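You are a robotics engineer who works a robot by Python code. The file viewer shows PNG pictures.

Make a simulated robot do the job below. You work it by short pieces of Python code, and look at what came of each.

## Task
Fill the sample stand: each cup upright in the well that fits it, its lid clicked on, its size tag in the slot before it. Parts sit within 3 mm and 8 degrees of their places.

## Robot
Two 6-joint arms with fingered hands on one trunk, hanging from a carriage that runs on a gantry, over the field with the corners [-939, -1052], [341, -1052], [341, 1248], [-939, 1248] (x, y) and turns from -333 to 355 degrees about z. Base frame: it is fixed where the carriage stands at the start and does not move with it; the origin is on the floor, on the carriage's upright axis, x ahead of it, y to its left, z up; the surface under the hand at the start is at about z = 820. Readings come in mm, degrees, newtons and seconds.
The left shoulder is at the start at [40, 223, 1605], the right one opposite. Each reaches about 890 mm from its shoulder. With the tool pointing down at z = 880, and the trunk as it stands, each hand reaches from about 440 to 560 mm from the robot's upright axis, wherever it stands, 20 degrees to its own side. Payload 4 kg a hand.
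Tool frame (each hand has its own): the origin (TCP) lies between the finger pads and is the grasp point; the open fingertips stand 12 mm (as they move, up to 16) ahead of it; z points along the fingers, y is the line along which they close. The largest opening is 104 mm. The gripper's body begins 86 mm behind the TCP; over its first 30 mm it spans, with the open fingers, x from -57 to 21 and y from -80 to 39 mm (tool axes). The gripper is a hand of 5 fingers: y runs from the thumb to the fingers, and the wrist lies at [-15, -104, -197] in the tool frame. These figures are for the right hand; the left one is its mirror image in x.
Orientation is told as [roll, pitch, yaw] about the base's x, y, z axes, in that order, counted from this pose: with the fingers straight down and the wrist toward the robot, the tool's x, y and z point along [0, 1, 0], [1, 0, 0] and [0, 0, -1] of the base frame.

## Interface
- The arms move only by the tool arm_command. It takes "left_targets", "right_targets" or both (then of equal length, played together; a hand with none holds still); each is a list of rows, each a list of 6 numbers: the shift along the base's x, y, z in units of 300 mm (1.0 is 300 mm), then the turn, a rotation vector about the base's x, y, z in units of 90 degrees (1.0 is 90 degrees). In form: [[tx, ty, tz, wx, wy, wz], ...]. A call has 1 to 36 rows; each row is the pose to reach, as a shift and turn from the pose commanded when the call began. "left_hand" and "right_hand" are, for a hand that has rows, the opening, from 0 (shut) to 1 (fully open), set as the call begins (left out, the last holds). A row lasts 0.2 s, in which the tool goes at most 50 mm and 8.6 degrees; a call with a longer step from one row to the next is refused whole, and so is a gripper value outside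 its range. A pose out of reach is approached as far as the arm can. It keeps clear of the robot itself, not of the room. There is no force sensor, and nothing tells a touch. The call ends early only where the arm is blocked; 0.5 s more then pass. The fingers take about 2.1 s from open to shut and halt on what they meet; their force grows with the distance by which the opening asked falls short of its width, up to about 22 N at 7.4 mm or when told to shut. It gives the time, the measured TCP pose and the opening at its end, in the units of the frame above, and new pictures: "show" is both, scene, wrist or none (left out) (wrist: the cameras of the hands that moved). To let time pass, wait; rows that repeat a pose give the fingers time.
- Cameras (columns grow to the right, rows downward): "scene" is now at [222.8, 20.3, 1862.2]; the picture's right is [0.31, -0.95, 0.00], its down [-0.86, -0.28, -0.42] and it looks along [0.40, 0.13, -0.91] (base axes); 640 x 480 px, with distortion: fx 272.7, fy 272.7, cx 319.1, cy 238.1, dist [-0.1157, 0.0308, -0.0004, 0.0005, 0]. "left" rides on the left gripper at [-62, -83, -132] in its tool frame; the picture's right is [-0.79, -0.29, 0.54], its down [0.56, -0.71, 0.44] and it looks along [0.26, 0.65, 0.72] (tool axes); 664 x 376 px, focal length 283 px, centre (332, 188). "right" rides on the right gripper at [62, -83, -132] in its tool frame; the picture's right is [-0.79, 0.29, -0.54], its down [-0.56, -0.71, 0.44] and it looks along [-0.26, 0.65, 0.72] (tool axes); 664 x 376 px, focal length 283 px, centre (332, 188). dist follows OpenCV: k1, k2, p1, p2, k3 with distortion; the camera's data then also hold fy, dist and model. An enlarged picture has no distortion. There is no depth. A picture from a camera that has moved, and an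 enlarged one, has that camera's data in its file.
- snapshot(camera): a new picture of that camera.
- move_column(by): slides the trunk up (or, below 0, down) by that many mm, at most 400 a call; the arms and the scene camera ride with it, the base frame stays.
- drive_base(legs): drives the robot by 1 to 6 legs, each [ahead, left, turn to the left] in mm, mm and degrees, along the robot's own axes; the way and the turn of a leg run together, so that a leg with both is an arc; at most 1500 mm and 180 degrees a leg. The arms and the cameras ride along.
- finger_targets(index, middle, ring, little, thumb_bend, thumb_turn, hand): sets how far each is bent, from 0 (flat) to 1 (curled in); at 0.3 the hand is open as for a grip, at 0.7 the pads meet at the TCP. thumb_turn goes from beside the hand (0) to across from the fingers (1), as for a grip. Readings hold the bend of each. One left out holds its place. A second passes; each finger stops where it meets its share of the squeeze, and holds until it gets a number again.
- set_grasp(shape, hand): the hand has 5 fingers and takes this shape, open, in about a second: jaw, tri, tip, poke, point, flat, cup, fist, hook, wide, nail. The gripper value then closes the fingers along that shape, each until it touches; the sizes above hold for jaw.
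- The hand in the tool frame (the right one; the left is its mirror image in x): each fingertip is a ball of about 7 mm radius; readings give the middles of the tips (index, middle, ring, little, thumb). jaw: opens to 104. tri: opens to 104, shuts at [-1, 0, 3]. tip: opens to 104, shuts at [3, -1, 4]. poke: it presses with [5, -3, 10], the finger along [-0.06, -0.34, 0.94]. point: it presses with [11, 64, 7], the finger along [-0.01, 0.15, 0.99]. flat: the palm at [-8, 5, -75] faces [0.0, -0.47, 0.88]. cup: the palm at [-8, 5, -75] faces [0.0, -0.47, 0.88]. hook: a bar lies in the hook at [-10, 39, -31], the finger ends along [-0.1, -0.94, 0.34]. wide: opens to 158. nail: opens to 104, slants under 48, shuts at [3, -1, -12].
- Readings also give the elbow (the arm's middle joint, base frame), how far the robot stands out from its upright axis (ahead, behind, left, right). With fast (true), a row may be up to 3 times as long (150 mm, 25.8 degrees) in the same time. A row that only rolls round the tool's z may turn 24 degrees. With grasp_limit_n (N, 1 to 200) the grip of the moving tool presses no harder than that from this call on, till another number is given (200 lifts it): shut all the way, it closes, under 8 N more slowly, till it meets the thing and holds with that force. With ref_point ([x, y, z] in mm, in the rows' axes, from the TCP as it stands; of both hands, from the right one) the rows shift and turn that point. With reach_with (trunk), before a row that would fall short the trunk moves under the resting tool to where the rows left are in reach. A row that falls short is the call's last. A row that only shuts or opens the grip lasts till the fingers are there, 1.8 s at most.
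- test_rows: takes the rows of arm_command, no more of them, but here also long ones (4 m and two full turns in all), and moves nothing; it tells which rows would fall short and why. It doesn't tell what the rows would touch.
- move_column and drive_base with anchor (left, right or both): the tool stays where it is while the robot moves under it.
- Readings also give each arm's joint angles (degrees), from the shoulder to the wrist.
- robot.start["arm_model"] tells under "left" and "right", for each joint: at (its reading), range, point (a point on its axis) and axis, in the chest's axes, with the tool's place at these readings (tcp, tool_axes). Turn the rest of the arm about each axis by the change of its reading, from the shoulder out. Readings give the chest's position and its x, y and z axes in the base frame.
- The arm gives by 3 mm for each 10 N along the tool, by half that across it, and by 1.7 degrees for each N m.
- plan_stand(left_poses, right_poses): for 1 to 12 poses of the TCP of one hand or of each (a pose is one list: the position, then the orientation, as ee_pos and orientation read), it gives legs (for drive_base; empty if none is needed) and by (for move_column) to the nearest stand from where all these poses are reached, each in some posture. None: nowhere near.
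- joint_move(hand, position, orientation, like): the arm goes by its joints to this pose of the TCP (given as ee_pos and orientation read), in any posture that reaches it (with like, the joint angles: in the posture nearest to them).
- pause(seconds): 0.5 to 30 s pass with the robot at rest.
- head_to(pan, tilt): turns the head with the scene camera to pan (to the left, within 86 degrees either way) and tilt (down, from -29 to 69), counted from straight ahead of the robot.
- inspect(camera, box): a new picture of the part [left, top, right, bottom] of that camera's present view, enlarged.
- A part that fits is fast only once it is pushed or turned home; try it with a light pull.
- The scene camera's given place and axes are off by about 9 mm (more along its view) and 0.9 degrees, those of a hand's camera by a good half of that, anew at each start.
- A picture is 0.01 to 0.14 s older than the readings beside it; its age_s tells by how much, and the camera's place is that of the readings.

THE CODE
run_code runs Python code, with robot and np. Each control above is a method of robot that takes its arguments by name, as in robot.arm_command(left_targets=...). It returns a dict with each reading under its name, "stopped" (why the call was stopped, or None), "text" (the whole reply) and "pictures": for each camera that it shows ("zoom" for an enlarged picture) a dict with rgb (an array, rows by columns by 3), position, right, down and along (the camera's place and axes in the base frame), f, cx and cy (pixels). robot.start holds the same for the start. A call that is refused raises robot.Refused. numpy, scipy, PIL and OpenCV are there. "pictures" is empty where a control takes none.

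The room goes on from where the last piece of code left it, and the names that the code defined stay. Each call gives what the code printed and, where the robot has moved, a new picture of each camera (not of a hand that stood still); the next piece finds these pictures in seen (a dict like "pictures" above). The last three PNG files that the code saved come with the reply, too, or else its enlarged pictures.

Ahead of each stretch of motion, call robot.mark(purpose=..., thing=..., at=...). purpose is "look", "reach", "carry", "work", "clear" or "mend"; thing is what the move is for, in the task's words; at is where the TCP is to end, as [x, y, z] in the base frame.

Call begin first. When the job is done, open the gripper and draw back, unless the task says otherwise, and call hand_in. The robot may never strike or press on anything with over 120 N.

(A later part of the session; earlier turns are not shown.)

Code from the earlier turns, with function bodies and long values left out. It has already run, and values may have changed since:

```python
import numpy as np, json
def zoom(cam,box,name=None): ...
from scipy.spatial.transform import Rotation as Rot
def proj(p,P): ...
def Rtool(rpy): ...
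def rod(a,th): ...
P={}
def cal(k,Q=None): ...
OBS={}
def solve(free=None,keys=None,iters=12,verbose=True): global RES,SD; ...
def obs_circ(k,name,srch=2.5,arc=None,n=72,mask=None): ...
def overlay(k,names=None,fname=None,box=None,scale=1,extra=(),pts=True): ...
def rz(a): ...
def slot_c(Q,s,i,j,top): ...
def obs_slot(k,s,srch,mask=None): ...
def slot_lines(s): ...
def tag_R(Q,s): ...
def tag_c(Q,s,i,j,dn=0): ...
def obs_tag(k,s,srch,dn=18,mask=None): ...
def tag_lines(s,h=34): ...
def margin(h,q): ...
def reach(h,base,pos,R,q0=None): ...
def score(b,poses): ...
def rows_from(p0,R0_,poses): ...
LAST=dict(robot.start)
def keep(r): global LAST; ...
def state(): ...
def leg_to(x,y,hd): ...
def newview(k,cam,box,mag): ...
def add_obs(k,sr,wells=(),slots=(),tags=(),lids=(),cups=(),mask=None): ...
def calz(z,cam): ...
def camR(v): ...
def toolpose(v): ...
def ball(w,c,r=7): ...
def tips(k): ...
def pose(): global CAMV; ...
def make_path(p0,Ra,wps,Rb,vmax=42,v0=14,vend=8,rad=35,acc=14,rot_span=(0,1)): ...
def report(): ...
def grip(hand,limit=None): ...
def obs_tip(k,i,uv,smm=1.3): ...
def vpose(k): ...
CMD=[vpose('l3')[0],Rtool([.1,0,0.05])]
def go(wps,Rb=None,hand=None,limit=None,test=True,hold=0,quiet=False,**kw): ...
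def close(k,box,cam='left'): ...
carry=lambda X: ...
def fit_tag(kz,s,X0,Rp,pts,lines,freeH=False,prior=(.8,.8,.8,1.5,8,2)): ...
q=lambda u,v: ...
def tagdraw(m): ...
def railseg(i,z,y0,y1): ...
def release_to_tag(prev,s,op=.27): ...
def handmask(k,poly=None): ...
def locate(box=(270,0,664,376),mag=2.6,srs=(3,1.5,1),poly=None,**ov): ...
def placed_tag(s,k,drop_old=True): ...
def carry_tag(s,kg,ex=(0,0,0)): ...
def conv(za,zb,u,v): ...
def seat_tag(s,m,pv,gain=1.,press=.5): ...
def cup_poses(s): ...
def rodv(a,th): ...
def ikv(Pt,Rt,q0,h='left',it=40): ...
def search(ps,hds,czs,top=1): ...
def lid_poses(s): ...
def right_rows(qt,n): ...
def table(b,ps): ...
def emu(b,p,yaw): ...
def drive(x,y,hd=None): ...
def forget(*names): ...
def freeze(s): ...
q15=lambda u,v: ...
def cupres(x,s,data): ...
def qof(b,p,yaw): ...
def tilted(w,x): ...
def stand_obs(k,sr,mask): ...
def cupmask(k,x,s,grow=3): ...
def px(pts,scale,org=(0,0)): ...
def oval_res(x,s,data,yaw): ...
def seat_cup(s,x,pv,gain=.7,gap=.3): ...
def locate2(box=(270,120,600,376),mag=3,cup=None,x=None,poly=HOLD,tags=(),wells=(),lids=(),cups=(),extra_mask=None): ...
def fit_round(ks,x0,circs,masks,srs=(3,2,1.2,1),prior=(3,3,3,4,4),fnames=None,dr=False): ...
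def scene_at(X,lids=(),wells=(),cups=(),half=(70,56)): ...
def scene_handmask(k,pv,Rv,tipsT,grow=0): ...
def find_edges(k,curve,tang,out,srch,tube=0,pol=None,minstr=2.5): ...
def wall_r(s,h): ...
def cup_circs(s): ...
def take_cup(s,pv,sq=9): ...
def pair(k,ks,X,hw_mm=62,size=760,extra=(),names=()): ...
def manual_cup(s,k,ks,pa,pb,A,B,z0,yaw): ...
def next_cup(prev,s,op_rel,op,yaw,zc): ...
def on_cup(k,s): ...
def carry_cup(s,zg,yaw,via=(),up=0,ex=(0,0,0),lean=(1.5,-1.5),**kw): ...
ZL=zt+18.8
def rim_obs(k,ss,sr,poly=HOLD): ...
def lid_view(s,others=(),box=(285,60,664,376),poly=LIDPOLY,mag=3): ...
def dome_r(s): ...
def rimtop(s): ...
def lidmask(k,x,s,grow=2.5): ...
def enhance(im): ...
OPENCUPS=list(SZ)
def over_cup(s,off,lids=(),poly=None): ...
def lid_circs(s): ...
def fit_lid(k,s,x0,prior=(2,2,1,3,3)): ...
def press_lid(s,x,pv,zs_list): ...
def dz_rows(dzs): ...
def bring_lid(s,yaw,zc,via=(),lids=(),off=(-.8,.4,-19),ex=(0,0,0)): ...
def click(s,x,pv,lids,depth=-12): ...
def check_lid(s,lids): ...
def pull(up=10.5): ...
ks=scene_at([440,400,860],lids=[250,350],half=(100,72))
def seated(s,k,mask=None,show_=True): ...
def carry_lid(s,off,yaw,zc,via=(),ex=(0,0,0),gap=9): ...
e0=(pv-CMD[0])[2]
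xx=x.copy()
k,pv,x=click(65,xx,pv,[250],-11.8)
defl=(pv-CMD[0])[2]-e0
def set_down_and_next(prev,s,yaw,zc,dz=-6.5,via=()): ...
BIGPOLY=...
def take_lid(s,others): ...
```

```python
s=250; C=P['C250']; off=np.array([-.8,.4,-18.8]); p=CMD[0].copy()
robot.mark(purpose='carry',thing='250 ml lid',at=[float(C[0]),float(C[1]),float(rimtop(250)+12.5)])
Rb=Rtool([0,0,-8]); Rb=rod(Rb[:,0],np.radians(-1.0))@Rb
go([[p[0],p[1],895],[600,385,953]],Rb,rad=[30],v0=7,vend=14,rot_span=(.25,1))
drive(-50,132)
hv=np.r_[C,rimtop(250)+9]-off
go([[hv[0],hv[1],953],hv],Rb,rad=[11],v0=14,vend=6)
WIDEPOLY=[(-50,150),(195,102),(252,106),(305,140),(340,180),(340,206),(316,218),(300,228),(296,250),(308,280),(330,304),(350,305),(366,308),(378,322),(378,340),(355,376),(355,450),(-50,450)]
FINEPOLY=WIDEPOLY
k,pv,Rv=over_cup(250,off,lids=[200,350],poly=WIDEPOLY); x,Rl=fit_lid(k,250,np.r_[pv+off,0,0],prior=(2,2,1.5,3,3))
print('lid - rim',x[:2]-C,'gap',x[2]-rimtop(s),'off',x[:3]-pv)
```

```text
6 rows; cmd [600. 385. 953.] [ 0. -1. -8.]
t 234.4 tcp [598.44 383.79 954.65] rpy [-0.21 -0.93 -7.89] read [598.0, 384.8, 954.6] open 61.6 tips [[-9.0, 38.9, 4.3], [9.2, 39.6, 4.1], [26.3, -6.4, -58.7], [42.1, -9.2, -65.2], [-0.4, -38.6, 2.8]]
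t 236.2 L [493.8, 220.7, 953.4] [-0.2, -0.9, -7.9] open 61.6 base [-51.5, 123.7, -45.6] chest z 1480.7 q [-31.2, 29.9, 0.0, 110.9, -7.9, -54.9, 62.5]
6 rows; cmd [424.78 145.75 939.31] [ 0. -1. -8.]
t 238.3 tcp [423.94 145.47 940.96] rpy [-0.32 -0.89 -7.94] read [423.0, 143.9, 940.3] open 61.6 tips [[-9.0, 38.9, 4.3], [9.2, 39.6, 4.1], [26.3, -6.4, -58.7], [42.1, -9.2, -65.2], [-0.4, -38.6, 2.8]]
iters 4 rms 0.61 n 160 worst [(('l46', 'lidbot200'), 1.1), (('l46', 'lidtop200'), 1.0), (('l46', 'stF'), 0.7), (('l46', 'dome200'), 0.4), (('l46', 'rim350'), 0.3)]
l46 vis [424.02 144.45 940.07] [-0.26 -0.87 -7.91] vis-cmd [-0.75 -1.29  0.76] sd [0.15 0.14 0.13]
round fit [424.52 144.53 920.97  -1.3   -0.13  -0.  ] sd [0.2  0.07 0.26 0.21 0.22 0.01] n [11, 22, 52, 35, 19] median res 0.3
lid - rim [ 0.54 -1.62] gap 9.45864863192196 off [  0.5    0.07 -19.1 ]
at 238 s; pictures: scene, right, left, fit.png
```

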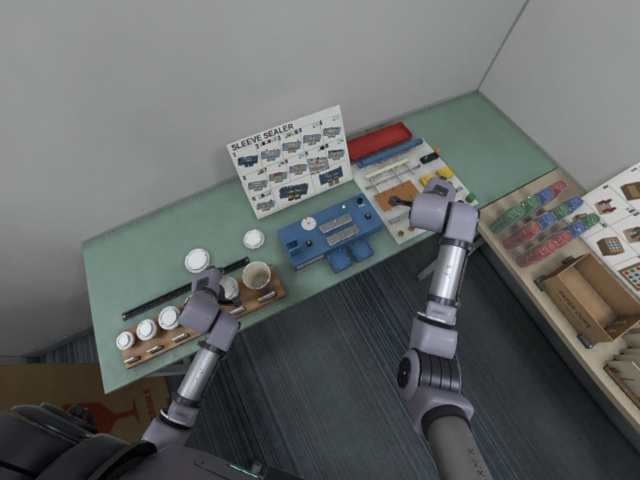

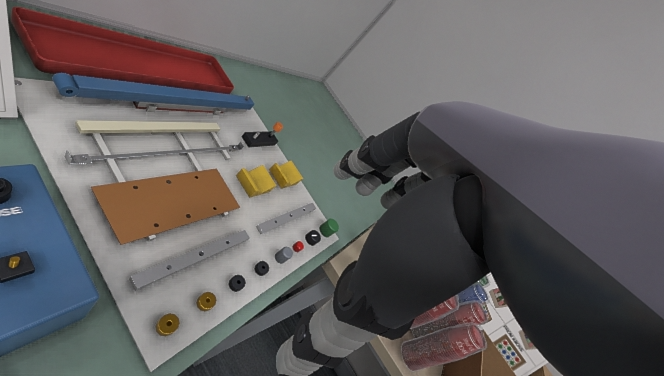

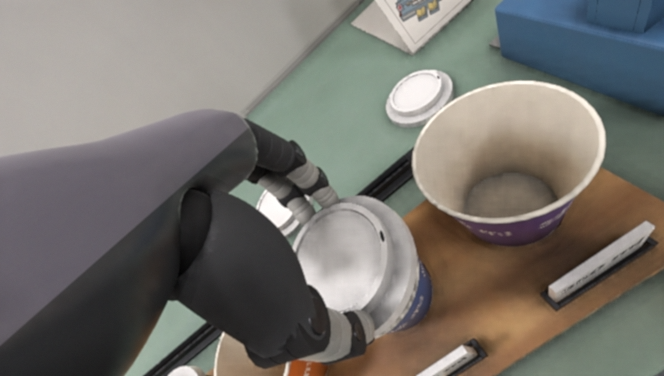

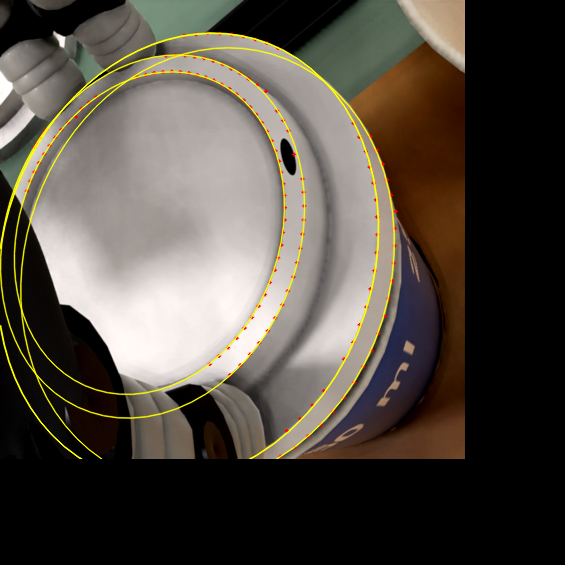

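```python
GRIPPOLY=WIDEPOLY
e0=(pv-CMD[0])[2]
k,pv,x=click(250,x,pv,[200],-12.3); defl=(pv-CMD[0])[2]-e0; print('arm gives',defl)
if x[2]-rimtop(250)<-5.2 and np.hypot(*x[3:5])<2.2: pull(defl+6.5)
```

```text
cmd [424.27 147.02 917.55] [ 1.02 -0.75 -8.02]
t 240.4 tcp [423.49 144.8  923.61] rpy [ 0.81 -0.91 -8.02] read [423.7, 146.5, 922.9] open 61.6 tips [[-9.0, 38.1, 3.6], [9.2, 39.6, 4.1], [26.3, -6.4, -58.7], [42.1, -9.2, -65.2], [-0.3, -39.5, 3.0]]
iters 4 rms 0.61 n 143 worst [(('l47', 'lidtop200'), 1.0), (('l47', 'stF'), 0.9), (('l47', 'dome200'), 0.5), (('l47', 'rim350'), 0.4), (('l47', 'stB'), 0.4)]
l47 vis [424.57 145.54 922.83] [ 0.86 -1.   -8.  ] vis-cmd [ 0.31 -1.48  5.28] sd [0.14 0.12 0.13]
round fit [424.37 145.99 905.77  -0.06   0.9   -0.  ] sd [0.23 0.08 0.3  0.21 0.22 0.01] n [11, 21, 47, 34, 20] median res 0.3
lid - rim [ 0.4  -0.15] lid bottom - rim top -5.738112068337159 off [ -0.2    0.45 -17.06]
arm gives 4.519131501537686
cmd [424.27 147.02 928.57]
t 241.3 tcp [423.05 147.4  931.65] rpy [ 0.89 -0.81 -7.96] read [423.0, 147.2, 930.8] open 61.7 tips [[-9.0, 38.1, 3.6], [9.2, 39.6, 4.1], [26.8, -7.1, -57.5], [41.9, -10.4, -64.2], [-0.3, -39.5, 3.0]]
at 241 s; pictures: scene, left, fit.png, o1.png
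```

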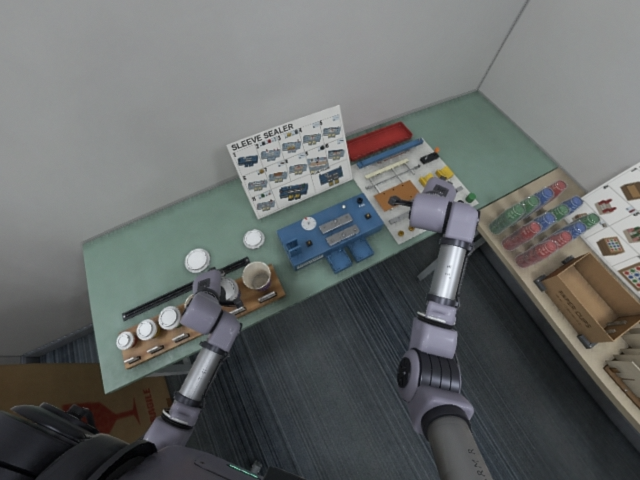

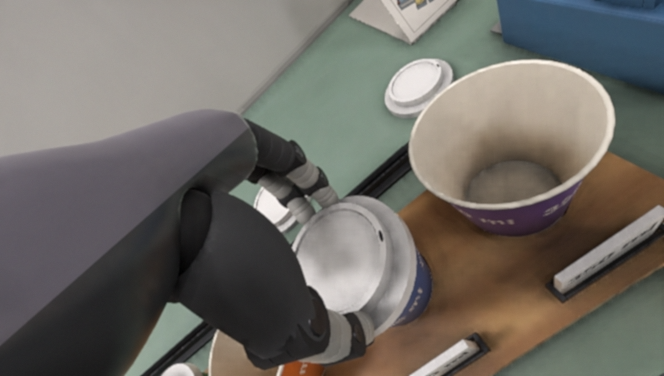

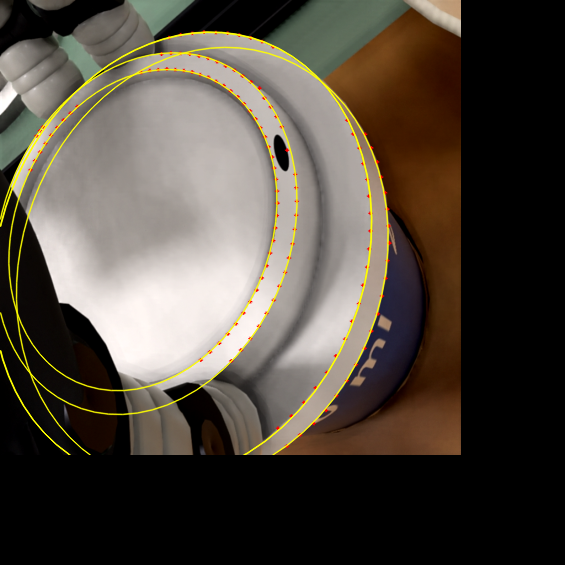

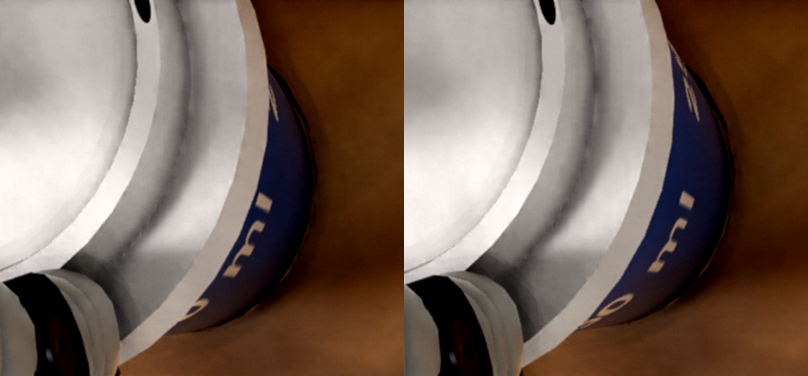

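```python
off=x[:3]-pv
k,pv,Rv=over_cup(250,off,lids=[200]); x,Rl=fit_lid(k,250,np.r_[pv+off,0,0],prior=(2,2,2,3,3))
print('lid - rim',x[:2]-P['C250'],'gap',x[2]-rimtop(250),'off',x[:3]-pv)
overlay(k+'z',['rim250'],'o1.png',pts=False,scale=.9);
```

```text
iters 4 rms 0.61 n 152 worst [(('l48', 'lidtop200'), 1.1), (('l48', 'stF'), 0.9), (('l48', 'stB'), 0.4), (('l48', 'rim350'), 0.4), (('l48', 'stR'), 0.3)]
l48 vis [423.59 147.1  930.33] [ 0.89 -0.78 -7.99] vis-cmd [-0.68  0.08  1.76] sd [0.15 0.13 0.13]
round fit [423.44 147.57 912.36  -0.49   1.02  -0.  ] sd [0.22 0.08 0.29 0.21 0.21 0.01] n [12, 22, 52, 33, 20] median res 0.29
lid - rim [-0.53  1.43] gap 0.8454672108937302 off [ -0.15   0.47 -17.97]
at 241 s; pictures: fit.png, o1.png
```

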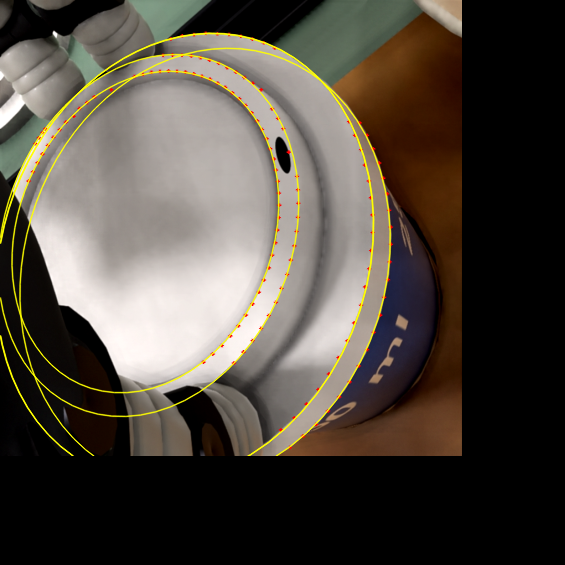

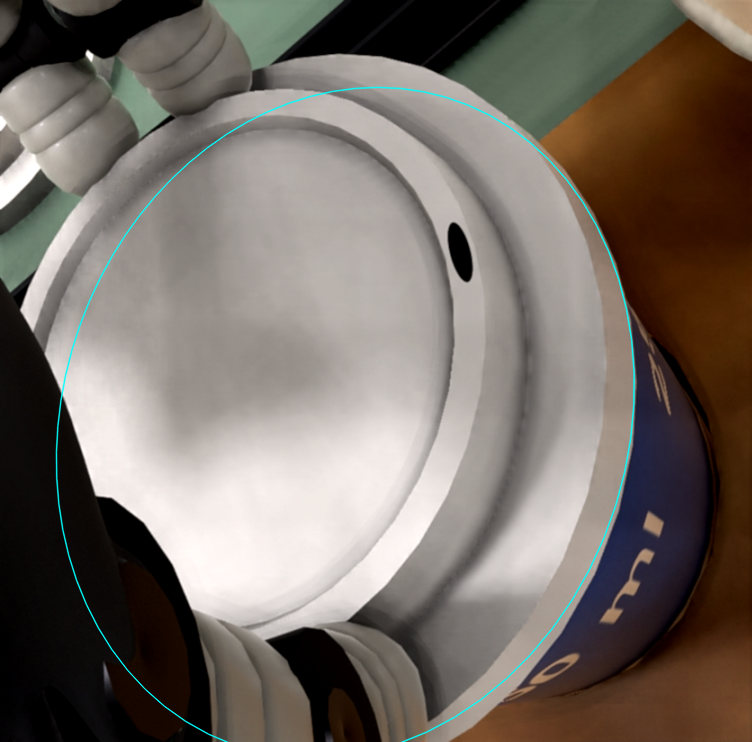

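```python
robot.mark(purpose='work',thing='250 ml lid',at=[424.,146.,923.])
p0,Ra=CMD; D=Rot.from_rotvec([.2,-.9,0],degrees=True).as_matrix(); c=p0+[0,0,-18]; pb_=c+D@(p0-c)+[.1,-.2,0]
path=[(pb_+[0,0,d],D@Ra) for d in(4,7,4,0,-2.5,-5,-7.5,-10,-12.5,-14.5,-14.5)]
keep(robot.arm_command(left_targets=rows_from(p0,Ra,path))); CMD[:]=path[-1]; report()
k,pv,x=check_lid(250,[200]); defl=(pv-CMD[0])[2]-.8; print('arm gives',defl)
```

```text
t 243.7 tcp [424.39 145.25 922.52] rpy [ 1.28 -1.7  -8.12] read [423.2, 146.5, 920.7] open 61.2 tips [[-9.0, 38.1, 3.6], [9.2, 39.6, 4.1], [26.8, -7.1, -57.5], [41.9, -10.4, -64.2], [0.6, -39.5, 2.5]]
iters 4 rms 0.67 n 140 worst [(('l49', 'stF'), 1.2), (('l49', 'lidtop200'), 0.9), (('l49', 'dome200'), 0.7), (('l49', 'stB'), 0.6), (('l49', 'stR'), 0.5)]
l49 vis [424.9  145.14 921.32] [ 1.25 -1.69 -8.07] vis-cmd [ 0.81 -1.62  7.25] sd [0.14 0.12 0.13]
round fit [424.38 145.8  904.87  -0.07   0.58  -0.  ] sd [0.23 0.08 0.31 0.23 0.21 0.01] n [10, 22, 48, 33, 19] median res 0.31
lid - rim [ 0.4  -0.34] lid bottom - rim top -6.642620250678419 off [ -0.52   0.66 -16.45]
arm gives 6.450777380358045
at 244 s; pictures: scene, left, fit.png
```

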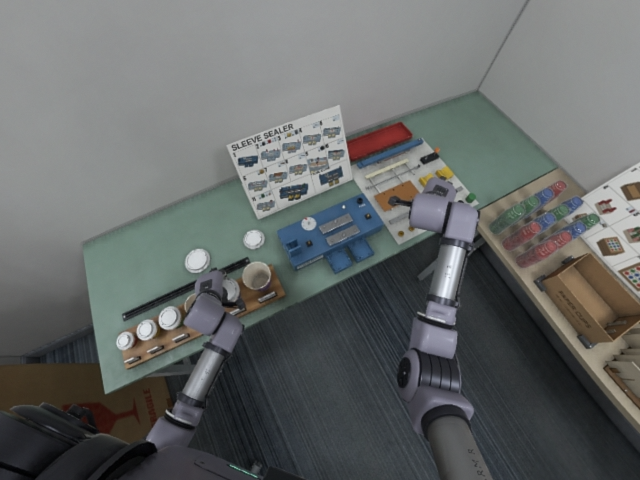

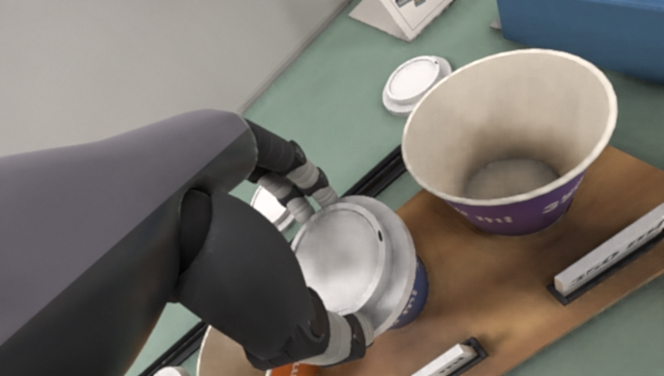

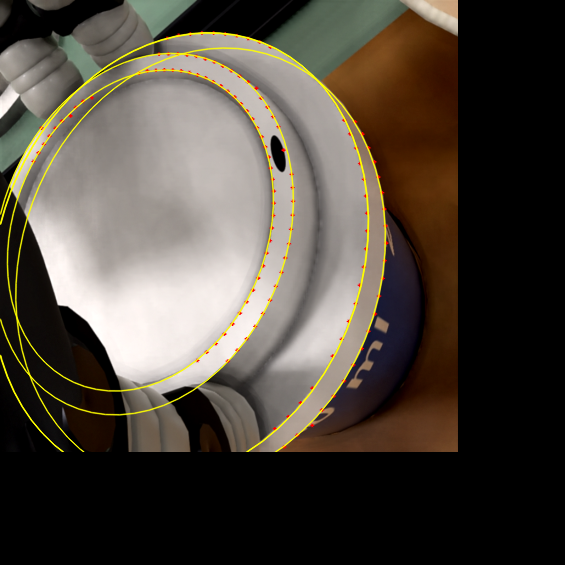

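```python
pull(defl+6.5)
```

```text
cmd [424.08 146.76 927.02]
t 244.8 tcp [421.7  145.55 930.18] rpy [ 1.22 -1.46 -7.96] read [421.7, 145.6, 929.5] open 61.1 tips [[-9.0, 38.1, 3.6], [10.5, 38.5, 2.8], [26.5, -6.6, -61.2], [42.4, -10.5, -66.2], [-0.3, -38.9, 3.6]]
at 245 s; pictures: scene, left, o1.png
```

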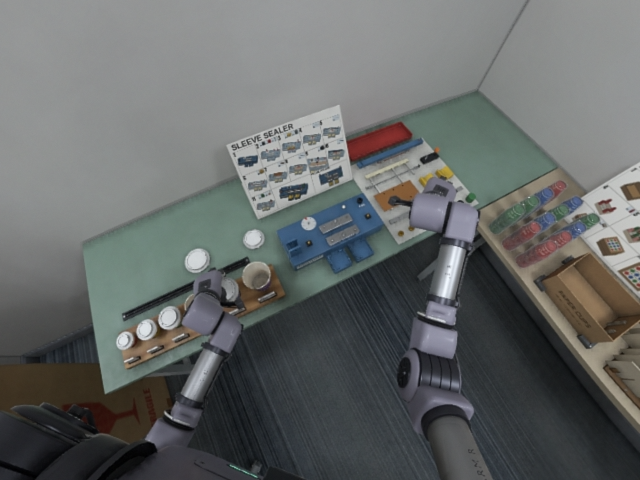

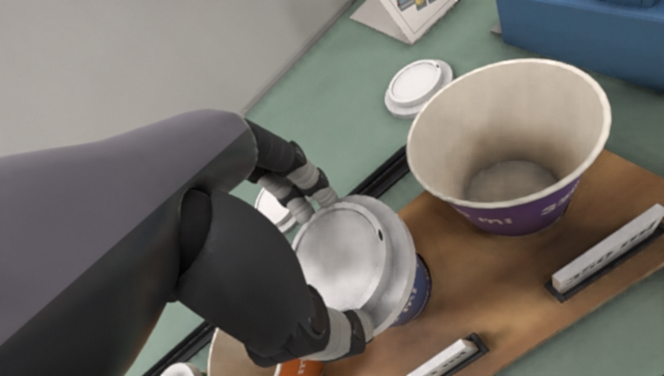

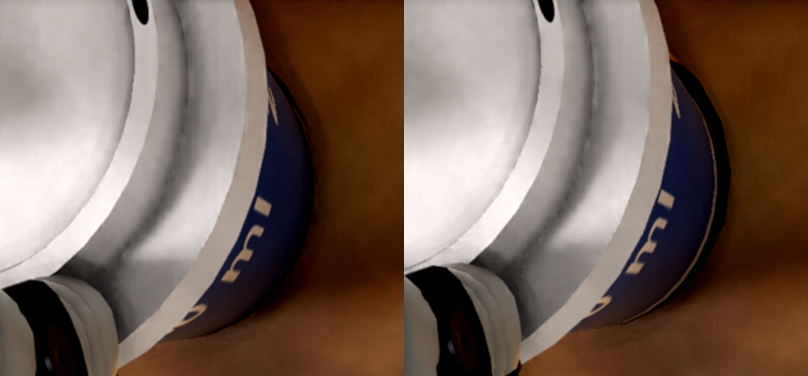

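```python
set_down_and_next(250,200,-3,958,dz=-7,via=[(535,95)])
take_lid(200,[])
def carry_lid(s,off,yaw,zc,via=(),ex=(0,0,0),gap=9):
    C=P[f'C{s}']; p=CMD[0].copy(); hv=np.r_[C,rimtop(s)+gap]-off-ex
    robot.mark(purpose='carry',thing=f'{s} ml lid',at=[float(hv[0]),float(hv[1]),float(hv[2]-gap-6)])
    Rb=Rtool([0,0,yaw]); Rb=rod(Rb[:,0],np.radians(-1.7))@rod(Rb[:,1],np.radians(.9))@Rb
    go([[p[0],p[1],p[2]+50],*[[*v,zc] for v in via],[hv[0],hv[1],zc],hv],Rb,rad=[30]+[55]*len(via)+[12],v0=7,vmax=38,rot_span=(.12,.85))
k,pv,x=bring_lid(200,-3,955,via=[(535,215)],lids=[350],off=(-.3,.4,-18.8))
```

```text
cmd [424.08 146.76 920.02]
t 245.7 tcp [422.  146.9 924.8] rpy [ 1.23 -1.45 -8.08] read [421.7, 147.0, 922.4] open 62.4 tips [[-9.2, 38.7, 4.3], [10.3, 38.9, 4.1], [27.1, -6.6, -61.2], [41.6, -8.7, -66.9], [-0.3, -38.9, 3.6]]
t 247.2 tcp [423.2  146.45 922.76] rpy [ 1.26 -1.41 -7.97] read [420.4, 147.4, 923.2] open 79.1 tips [[-9.4, 45.4, 3.9], [9.9, 46.6, 4.6], [26.2, -7.4, -56.8], [42.3, -9.8, -61.5], [0.1, -48.1, 3.0]]
10 rows; cmd [594.1    2.05 866.02] [ 0.  0. -3.]
t 249.7 tcp [591.2    1.47 869.76] rpy [-0.3   0.08 -3.02] read [589.9, 2.5, 868.5] open 72.0 tips [[-9.3, 43.2, 4.3], [10.4, 43.1, 3.9], [26.1, -7.1, -55.7], [42.3, -9.8, -61.5], [0.0, -44.0, 3.1]]
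iters 5 rms 0.97 n 70 worst [(('l50', 'dome200'), 1.6), (('l50', 'lidtop200'), 0.2), (('l50', 'domein200'), 0.1)]
l50 vis [590.41   1.95 869.36] [-0.3   0.1  -3.02] vis-cmd [-3.69 -0.1   3.34] sd [0.27 0.27 0.23]
4 rows; cmd [594.4    2.05 840.02] [ 0.  0. -3.]
t 250.8 tcp [594.74   1.38 839.23] rpy [-0.3   0.11 -3.02] read [595.5, 0.6, 839.3] open 72.0 tips [[-9.3, 43.2, 4.3], [10.4, 43.1, 3.9], [26.1, -7.1, -55.7], [42.3, -9.8, -61.5], [0.0, -44.0, 3.1]]
t 252.3 tcp [594.44   1.28 839.35] rpy [-0.34  0.06 -3.02] read [595.2, 0.5, 839.5] open 54.5 tips [[-9.1, 33.6, 3.9], [10.1, 33.6, 3.8], [27.1, -6.7, -61.5], [41.9, -9.6, -66.1], [-0.1, -35.3, 2.9]]
13 rows; cmd [426.03 246.11 935.95] [ 0.9 -1.7 -3. ]
t 255.4 tcp [425.36 244.59 936.03] rpy [ 0.75 -1.57 -2.9 ] read [426.1, 244.9, 935.2] open 55.1 tips [[-9.1, 33.6, 3.9], [10.1, 33.6, 3.8], [27.6, -5.7, -62.5], [43.2, -8.8, -67.8], [0.0, -36.6, 2.6]]
iters 4 rms 0.67 n 92 worst [(('l51', 'lidtop350'), 1.2), (('l51', 'stF'), 0.6), (('l51', 'stB'), 0.5), (('l51', 'dome350'), 0.3), (('l51', 'domein350'), 0.2)]
l51 vis [426.33 245.05 935.08] [ 0.8  -1.55 -2.87] vis-cmd [ 0.3  -1.06 -0.87] sd [0.35 0.26 0.12]
round fit [426.03 246.32 917.16  -0.38  -0.63  -0.  ] sd [0.22 0.1  0.29 0.21 0.23 0.01] n [15, 21, 59, 48, 20] median res 0.32
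lid - rim [ 0.3  -0.19] gap 9.010040249857752 off [ -0.3    1.27 -17.92]
at 255 s; pictures: scene, left, o0.png, fit.png
```

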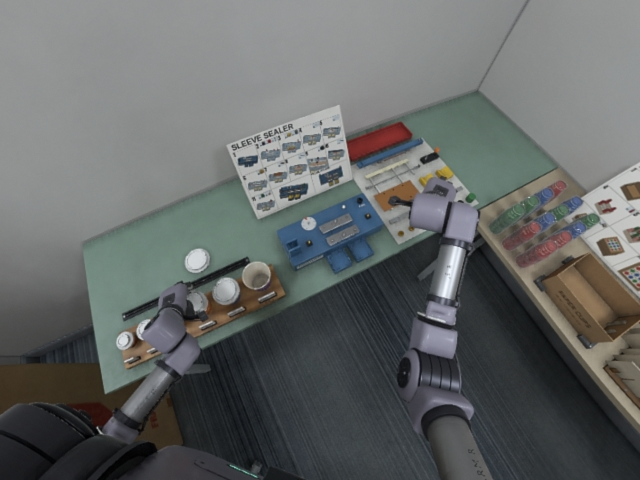

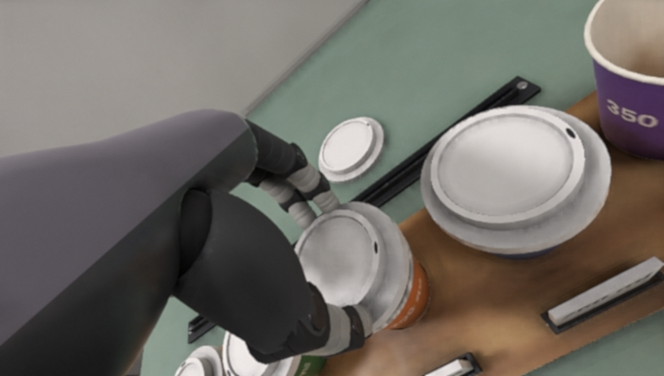

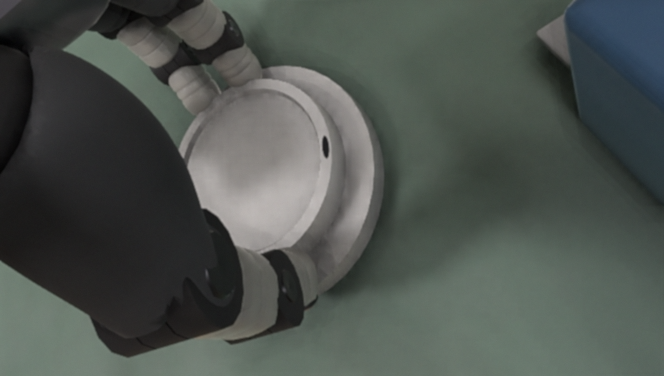

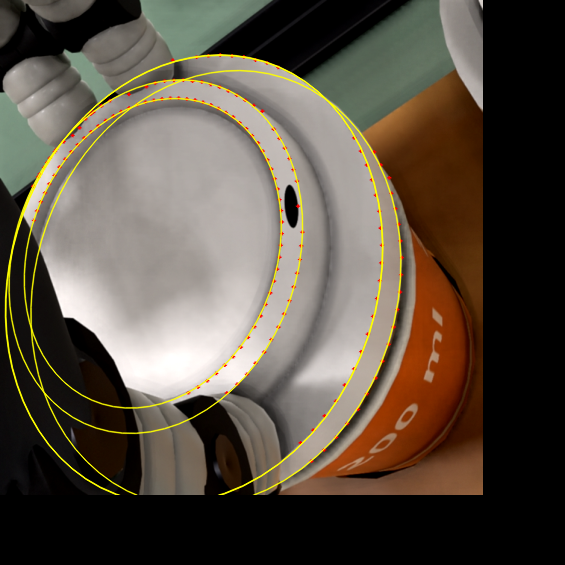

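```python
def click(s,x,pv,lids,depth=-14.5):
    robot.mark(purpose='work',thing=f'{s} ml lid',at=[float(a) for a in np.r_[P[f'C{s}'],rimtop(s)-6-(x[2]-pv[2])]])
    off=press_lid(s,x,pv,[5,2,0,-2,-4.5,-7.5,-10.5,(depth-10.5)/2-.5,depth])
    k,pv,Rv=over_cup(s,off+[0,0,-6-depth],lids=lids)
    x,Rl=fit_lid(k,s,np.r_[P[f'C{s}'],rimtop(s)-6.2,0,0],prior=(2,2,2,3,3)); print('lid - rim',x[:2]-P[f'C{s}'],'lid bottom - rim top',x[2]-rimtop(s),'off',x[:3]-pv)
    return k,pv,x
e0=(pv-CMD[0])[2]; xx=x.copy(); xx[4]=0
k,pv,x=click(200,xx,pv,[350],-14.5); defl=(pv-CMD[0])[2]-e0; print('arm gives',defl)
if x[2]-rimtop(200)<-5.2 and np.hypot(*x[3:5])<2.2: pull(defl+6)
```

```text
cmd [425.73 246.2  912.43] [ 1.21 -1.68 -3.01]
t 257.6 tcp [429.8  242.36 923.8 ] rpy [ 0.69 -0.38 -3.24] read [429.2, 243.2, 922.5] open 55.1 tips [[-8.2, 31.9, 4.5], [9.8, 32.6, 4.8], [27.6, -5.7, -62.5], [43.2, -8.8, -67.8], [1.4, -38.3, 2.5]]
iters 4 rms 0.69 n 85 worst [(('l52', 'lidtop350'), 1.1), (('l52', 'stB'), 0.8), (('l52', 'dome350'), 0.6), (('l52', 'rim350'), 0.2), (('l52', 'domein350'), 0.2)]
l52 vis [430.09 243.68 923.64] [ 0.73 -0.39 -3.24] vis-cmd [ 4.36 -2.51 11.21] sd [0.35 0.26 0.12]
round fit [426.31 245.87 901.11   1.36   1.92  -0.  ] sd [0.36 0.22 0.53 0.45 0.41 0.01] n [10, 3, 6, 49, 20] median res 0.7
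lid - rim [ 0.58 -0.63] lid bottom - rim top -7.04435277709058 off [ -3.78   2.19 -22.53]
arm gives 12.078005435009004
at 258 s; pictures: scene, left, fit.png
```

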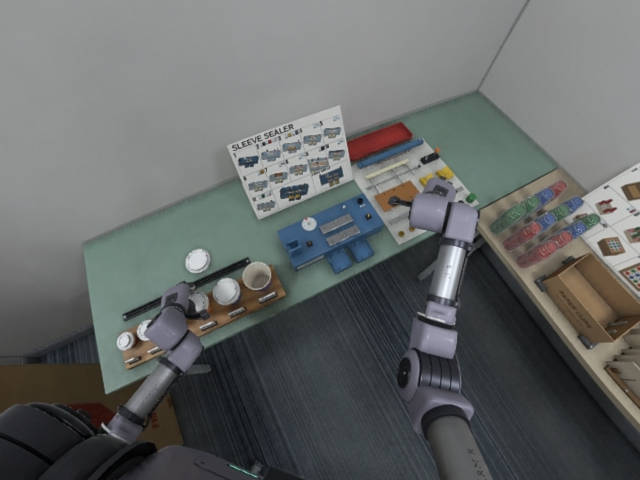

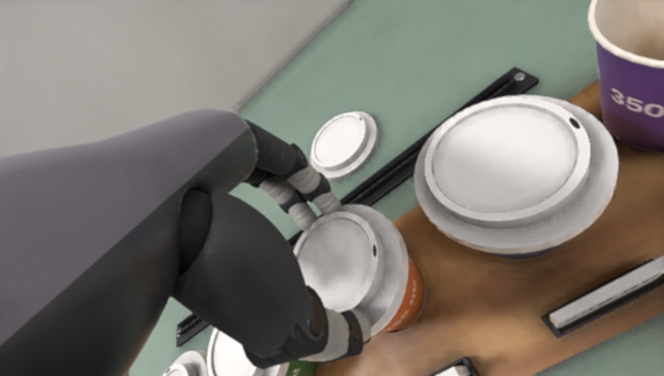

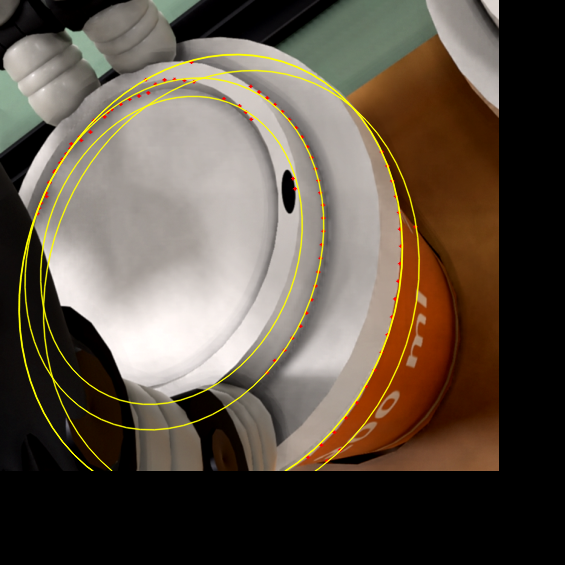

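```python
x,Rl=fit_lid(k,200,np.r_[pv+[-.5,1.2,-17],0,1],prior=(3,3,3,4,4)); print('lid - rim',x[:2]-P['C200'],'lid bottom - rim top',x[2]-rimtop(200),'off',x[:3]-pv)
overlay(k+'z',['rim200','well200'],'o1.png',pts=False,scale=.8);
ks=scene_at([440,250,860],lids=[350]); c=proj(cal(ks),[426,246,900])[0]; overlay(ks,['rim200','well200'],'o2.png',box=[c[0]-130,c[1]-110,c[0]+130,c[1]+110],scale=2.6,pts=False);
```

```text
round fit [427.53 245.85 907.12  -0.03   2.15  -0.  ] sd [0.33 0.14 0.44 0.22 0.27 0.01] n [17, 16, 55, 48, 19] median res 0.35
lid - rim [ 1.8  -0.65] lid bottom - rim top -1.0332067333727082 off [ -2.56   2.17 -16.52]
at 258 s; pictures: fit.png, o1.png, o2.png
```

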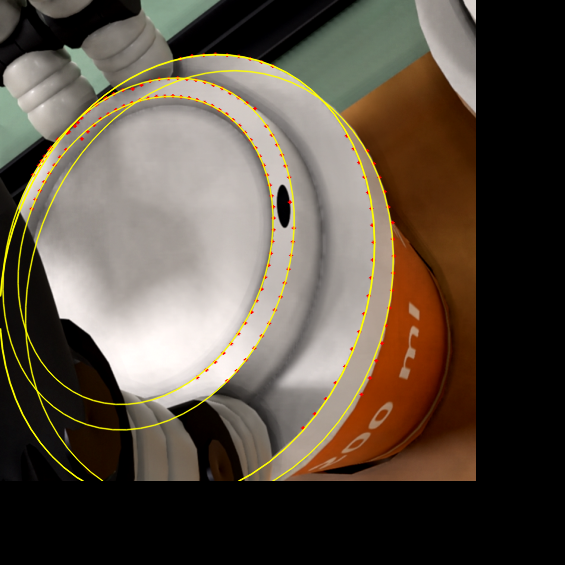

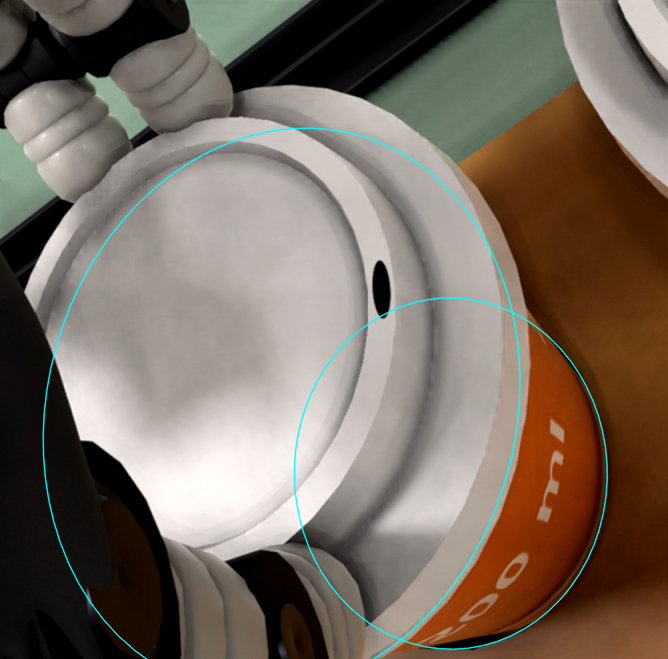

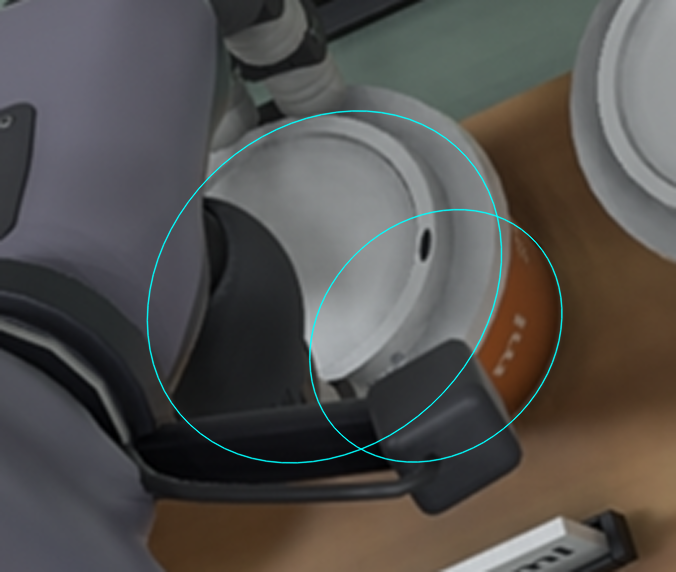

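```python
robot.mark(purpose='mend',thing='200 ml lid',at=[426.,246.,918.])
off=np.array([-1.,1.5,-17.3]); z_cmd=lambda gap:rimtop(200)+gap-off[2]-e0
p0,Ra=CMD; path=[(np.r_[p0[:2]+np.array(d),z_],Ra) for d,z_ in[((0,0),p0[2]+7),((0,0),z_cmd(1)),((-.4,.2),z_cmd(6)),((-.6,.3),z_cmd(4)),((-.6,.3),z_cmd(2))]]
keep(robot.arm_command(left_targets=rows_from(p0,Ra,path))); CMD[:]=path[-1]; report()
def look_lid(s,off,lids):
    k,pv,Rv=over_cup(s,off+[0,0,0],lids=lids); x,Rl=fit_lid(k,s,np.r_[pv+off,0,0],prior=(2,2,2,3,3))
    print('lid - rim',x[:2]-P[f'C{s}'],'gap',x[2]-rimtop(s),'off',x[:3]-pv); return k,pv,x
k,pv,x=look_lid(200,off,[350]); overlay(k+'z',['rim200','well200'],'o1.png',pts=False,scale=.8);
```

```text
t 259.0 tcp [426.84 246.5  928.64] rpy [ 1.09 -1.53 -2.94] read [426.3, 246.4, 928.2] open 55.2 tips [[-8.9, 33.4, 4.6], [10.1, 34.5, 4.4], [25.9, -6.9, -59.3], [41.6, -9.0, -66.3], [0.9, -37.0, 2.5]]
iters 4 rms 0.67 n 93 worst [(('l53', 'lidtop350'), 1.1), (('l53', 'dome350'), 0.6), (('l53', 'stB'), 0.6), (('l53', 'rim350'), 0.4), (('l53', 'domein350'), 0.3)]
l53 vis [426.8  246.14 928.61] [ 1.08 -1.48 -2.85] vis-cmd [ 1.67 -0.35  0.29] sd [0.36 0.25 0.12]
round fit [425.69 248.35 911.23   1.65  -0.05   0.  ] sd [0.23 0.1  0.3  0.21 0.23 0.01] n [16, 21, 56, 50, 19] median res 0.31
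lid - rim [-0.04  1.85] gap 3.0768127059832295 off [ -1.11   2.21 -17.38]
at 259 s; pictures: scene, left, fit.png, o1.png
```

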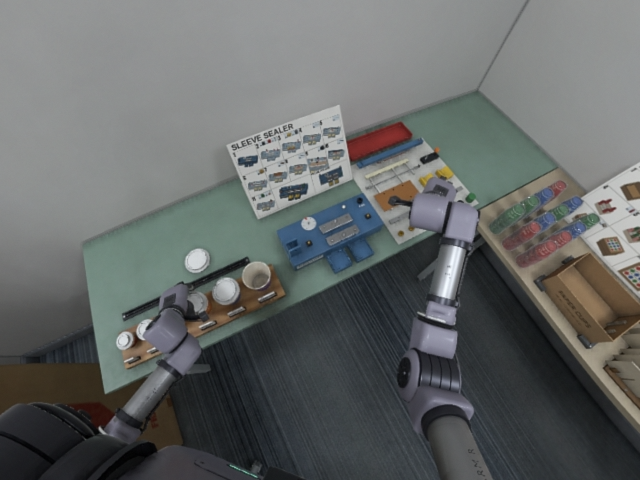

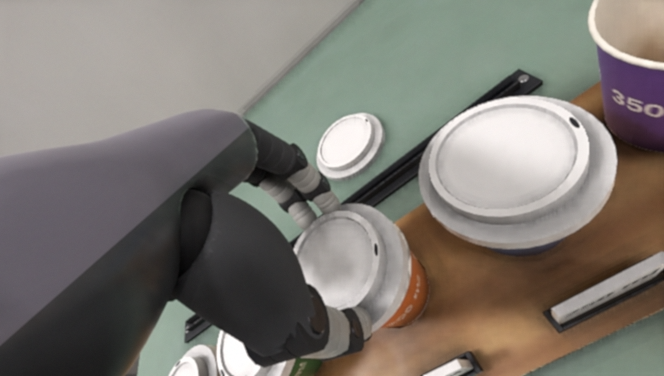

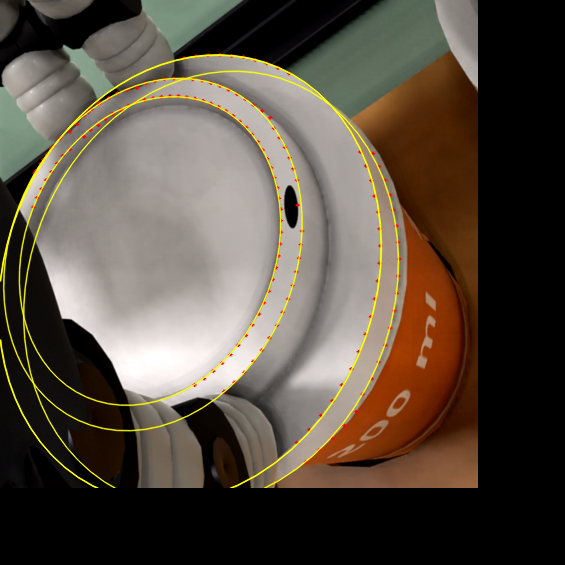

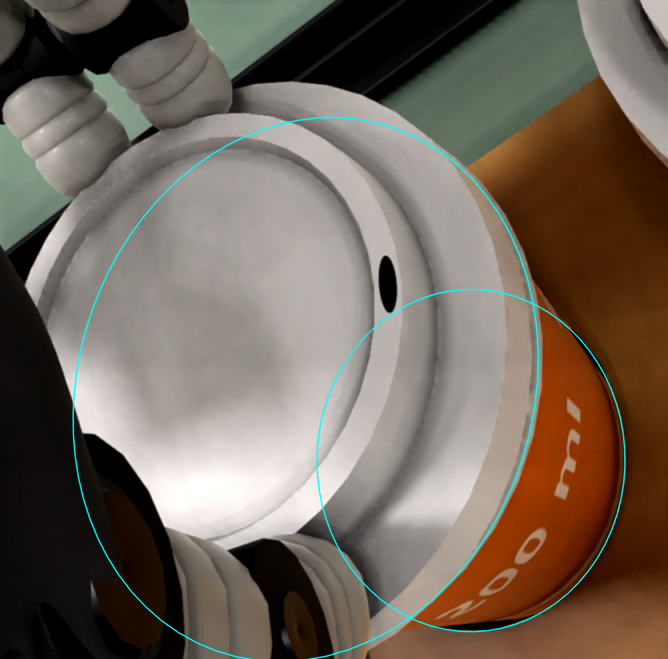

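```python
robot.mark(purpose='work',thing='200 ml lid',at=[426.,245.,919.])
e0=(pv-CMD[0])[2]; xx=x.copy(); xx[1]+=.25
off=press_lid(200,xx,pv,[2.5,1,-.5,-2,-3.5])
k,pv,x=look_lid(200,off,[350]); print('arm gives',(pv-CMD[0])[2]-e0)
```

```text
cmd [425.18 244.8  921.8 ] [-0.11 -1.71 -2.97]
t 260.3 tcp [427.15 244.08 920.45] rpy [-0.16 -1.51 -2.9 ] read [425.5, 245.0, 920.6] open 55.2 tips [[-8.9, 33.4, 4.6], [10.1, 34.5, 4.4], [26.9, -5.7, -61.3], [42.0, -7.7, -66.2], [0.9, -37.0, 2.5]]
iters 4 rms 0.64 n 88 worst [(('l54', 'stB'), 1.0), (('l54', 'lidtop350'), 0.9), (('l54', 'dome350'), 0.5), (('l54', 'rim350'), 0.5), (('l54', 'stF'), 0.4)]
l54 vis [427.33 244.14 920.87] [-0.1  -1.51 -2.86] vis-cmd [ 2.15 -0.67 -0.92] sd [0.35 0.25 0.12]
round fit [426.17 245.86 903.21  -0.18   0.28  -0.  ] sd [0.21 0.09 0.28 0.21 0.22 0.01] n [18, 21, 56, 50, 19] median res 0.31
lid - rim [ 0.44 -0.65] gap -4.939738673163788 off [ -1.15   1.73 -17.66]
arm gives -1.208118191539711
at 260 s; pictures: scene, left, fit.png
```

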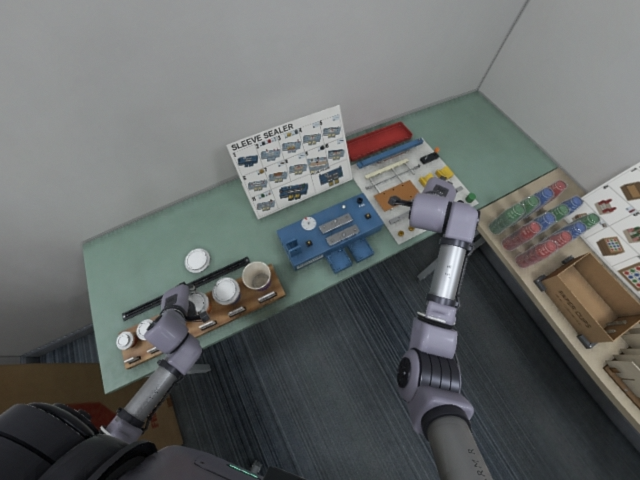

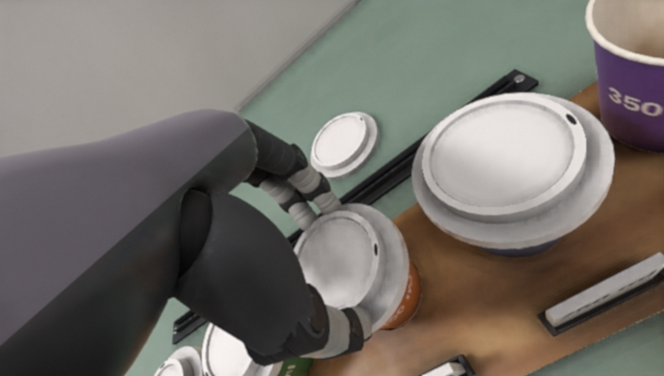

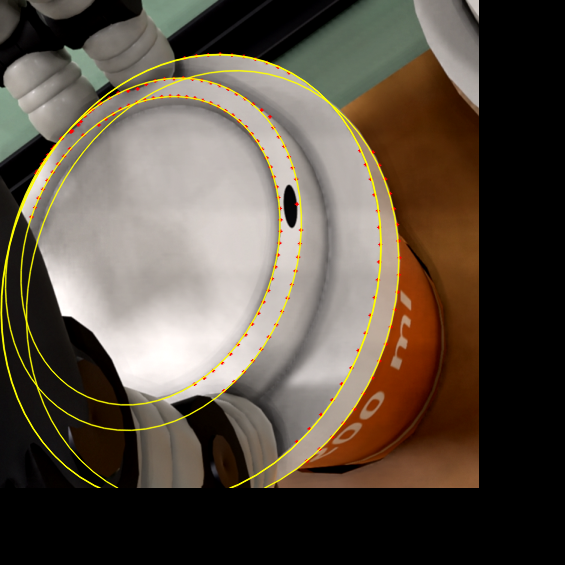

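```python
e0=(pv-CMD[0])[2]
dz_rows([-2.5,-5,-7.5,-9.3])
k,pv,x=look_lid(200,off+[0,0,1],[350]); defl=(pv-CMD[0])[2]-e0; print('arm gives',defl)
if x[2]-rimtop(200)<-5.6 and np.hypot(*x[3:5])<2.2: pull(defl+6)
```

```text
cmd [425.18 244.8  912.5 ]
t 261.5 tcp [427.88 243.48 918.52] rpy [-0.1  -1.64 -2.92] read [428.1, 244.8, 918.2] open 55.1 tips [[-8.7, 32.1, 4.0], [10.6, 33.0, 3.5], [26.6, -6.2, -61.9], [42.0, -7.7, -66.2], [0.3, -38.2, 3.1]]
iters 9 rms 1.3 n 92 worst [(('l55', 'rim200'), 3.0), (('l55', 'stB'), 1.5), (('l55', 'lidtop350'), 1.2), (('l55', 'dome350'), 0.7), (('l55', 'rim350'), 0.5)]
l55 vis [427.33 243.07 916.89] [-0.15 -1.93 -2.65] vis-cmd [ 2.15 -1.74  4.4 ] sd [0.3  0.21 0.13]
round fit [425.04 245.09 900.14  -0.15   0.27  -0.  ] sd [0.23 0.1  0.3  0.21 0.23 0.01] n [18, 21, 56, 48, 18] median res 0.32
lid - rim [-0.69 -1.42] gap -8.007672001476408 off [ -2.29   2.02 -16.75]
arm gives 5.320443796735617
cmd [425.18 244.8  923.82]
t 262.5 tcp [427.21 245.07 923.43] rpy [-0.02 -1.59 -2.86] read [426.1, 245.3, 922.0] open 54.9 tips [[-9.3, 32.9, 4.1], [10.2, 33.6, 3.5], [26.6, -6.2, -61.9], [42.0, -7.7, -66.2], [0.9, -37.6, 3.2]]
at 262 s; pictures: scene, fit.png, o1.png
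```

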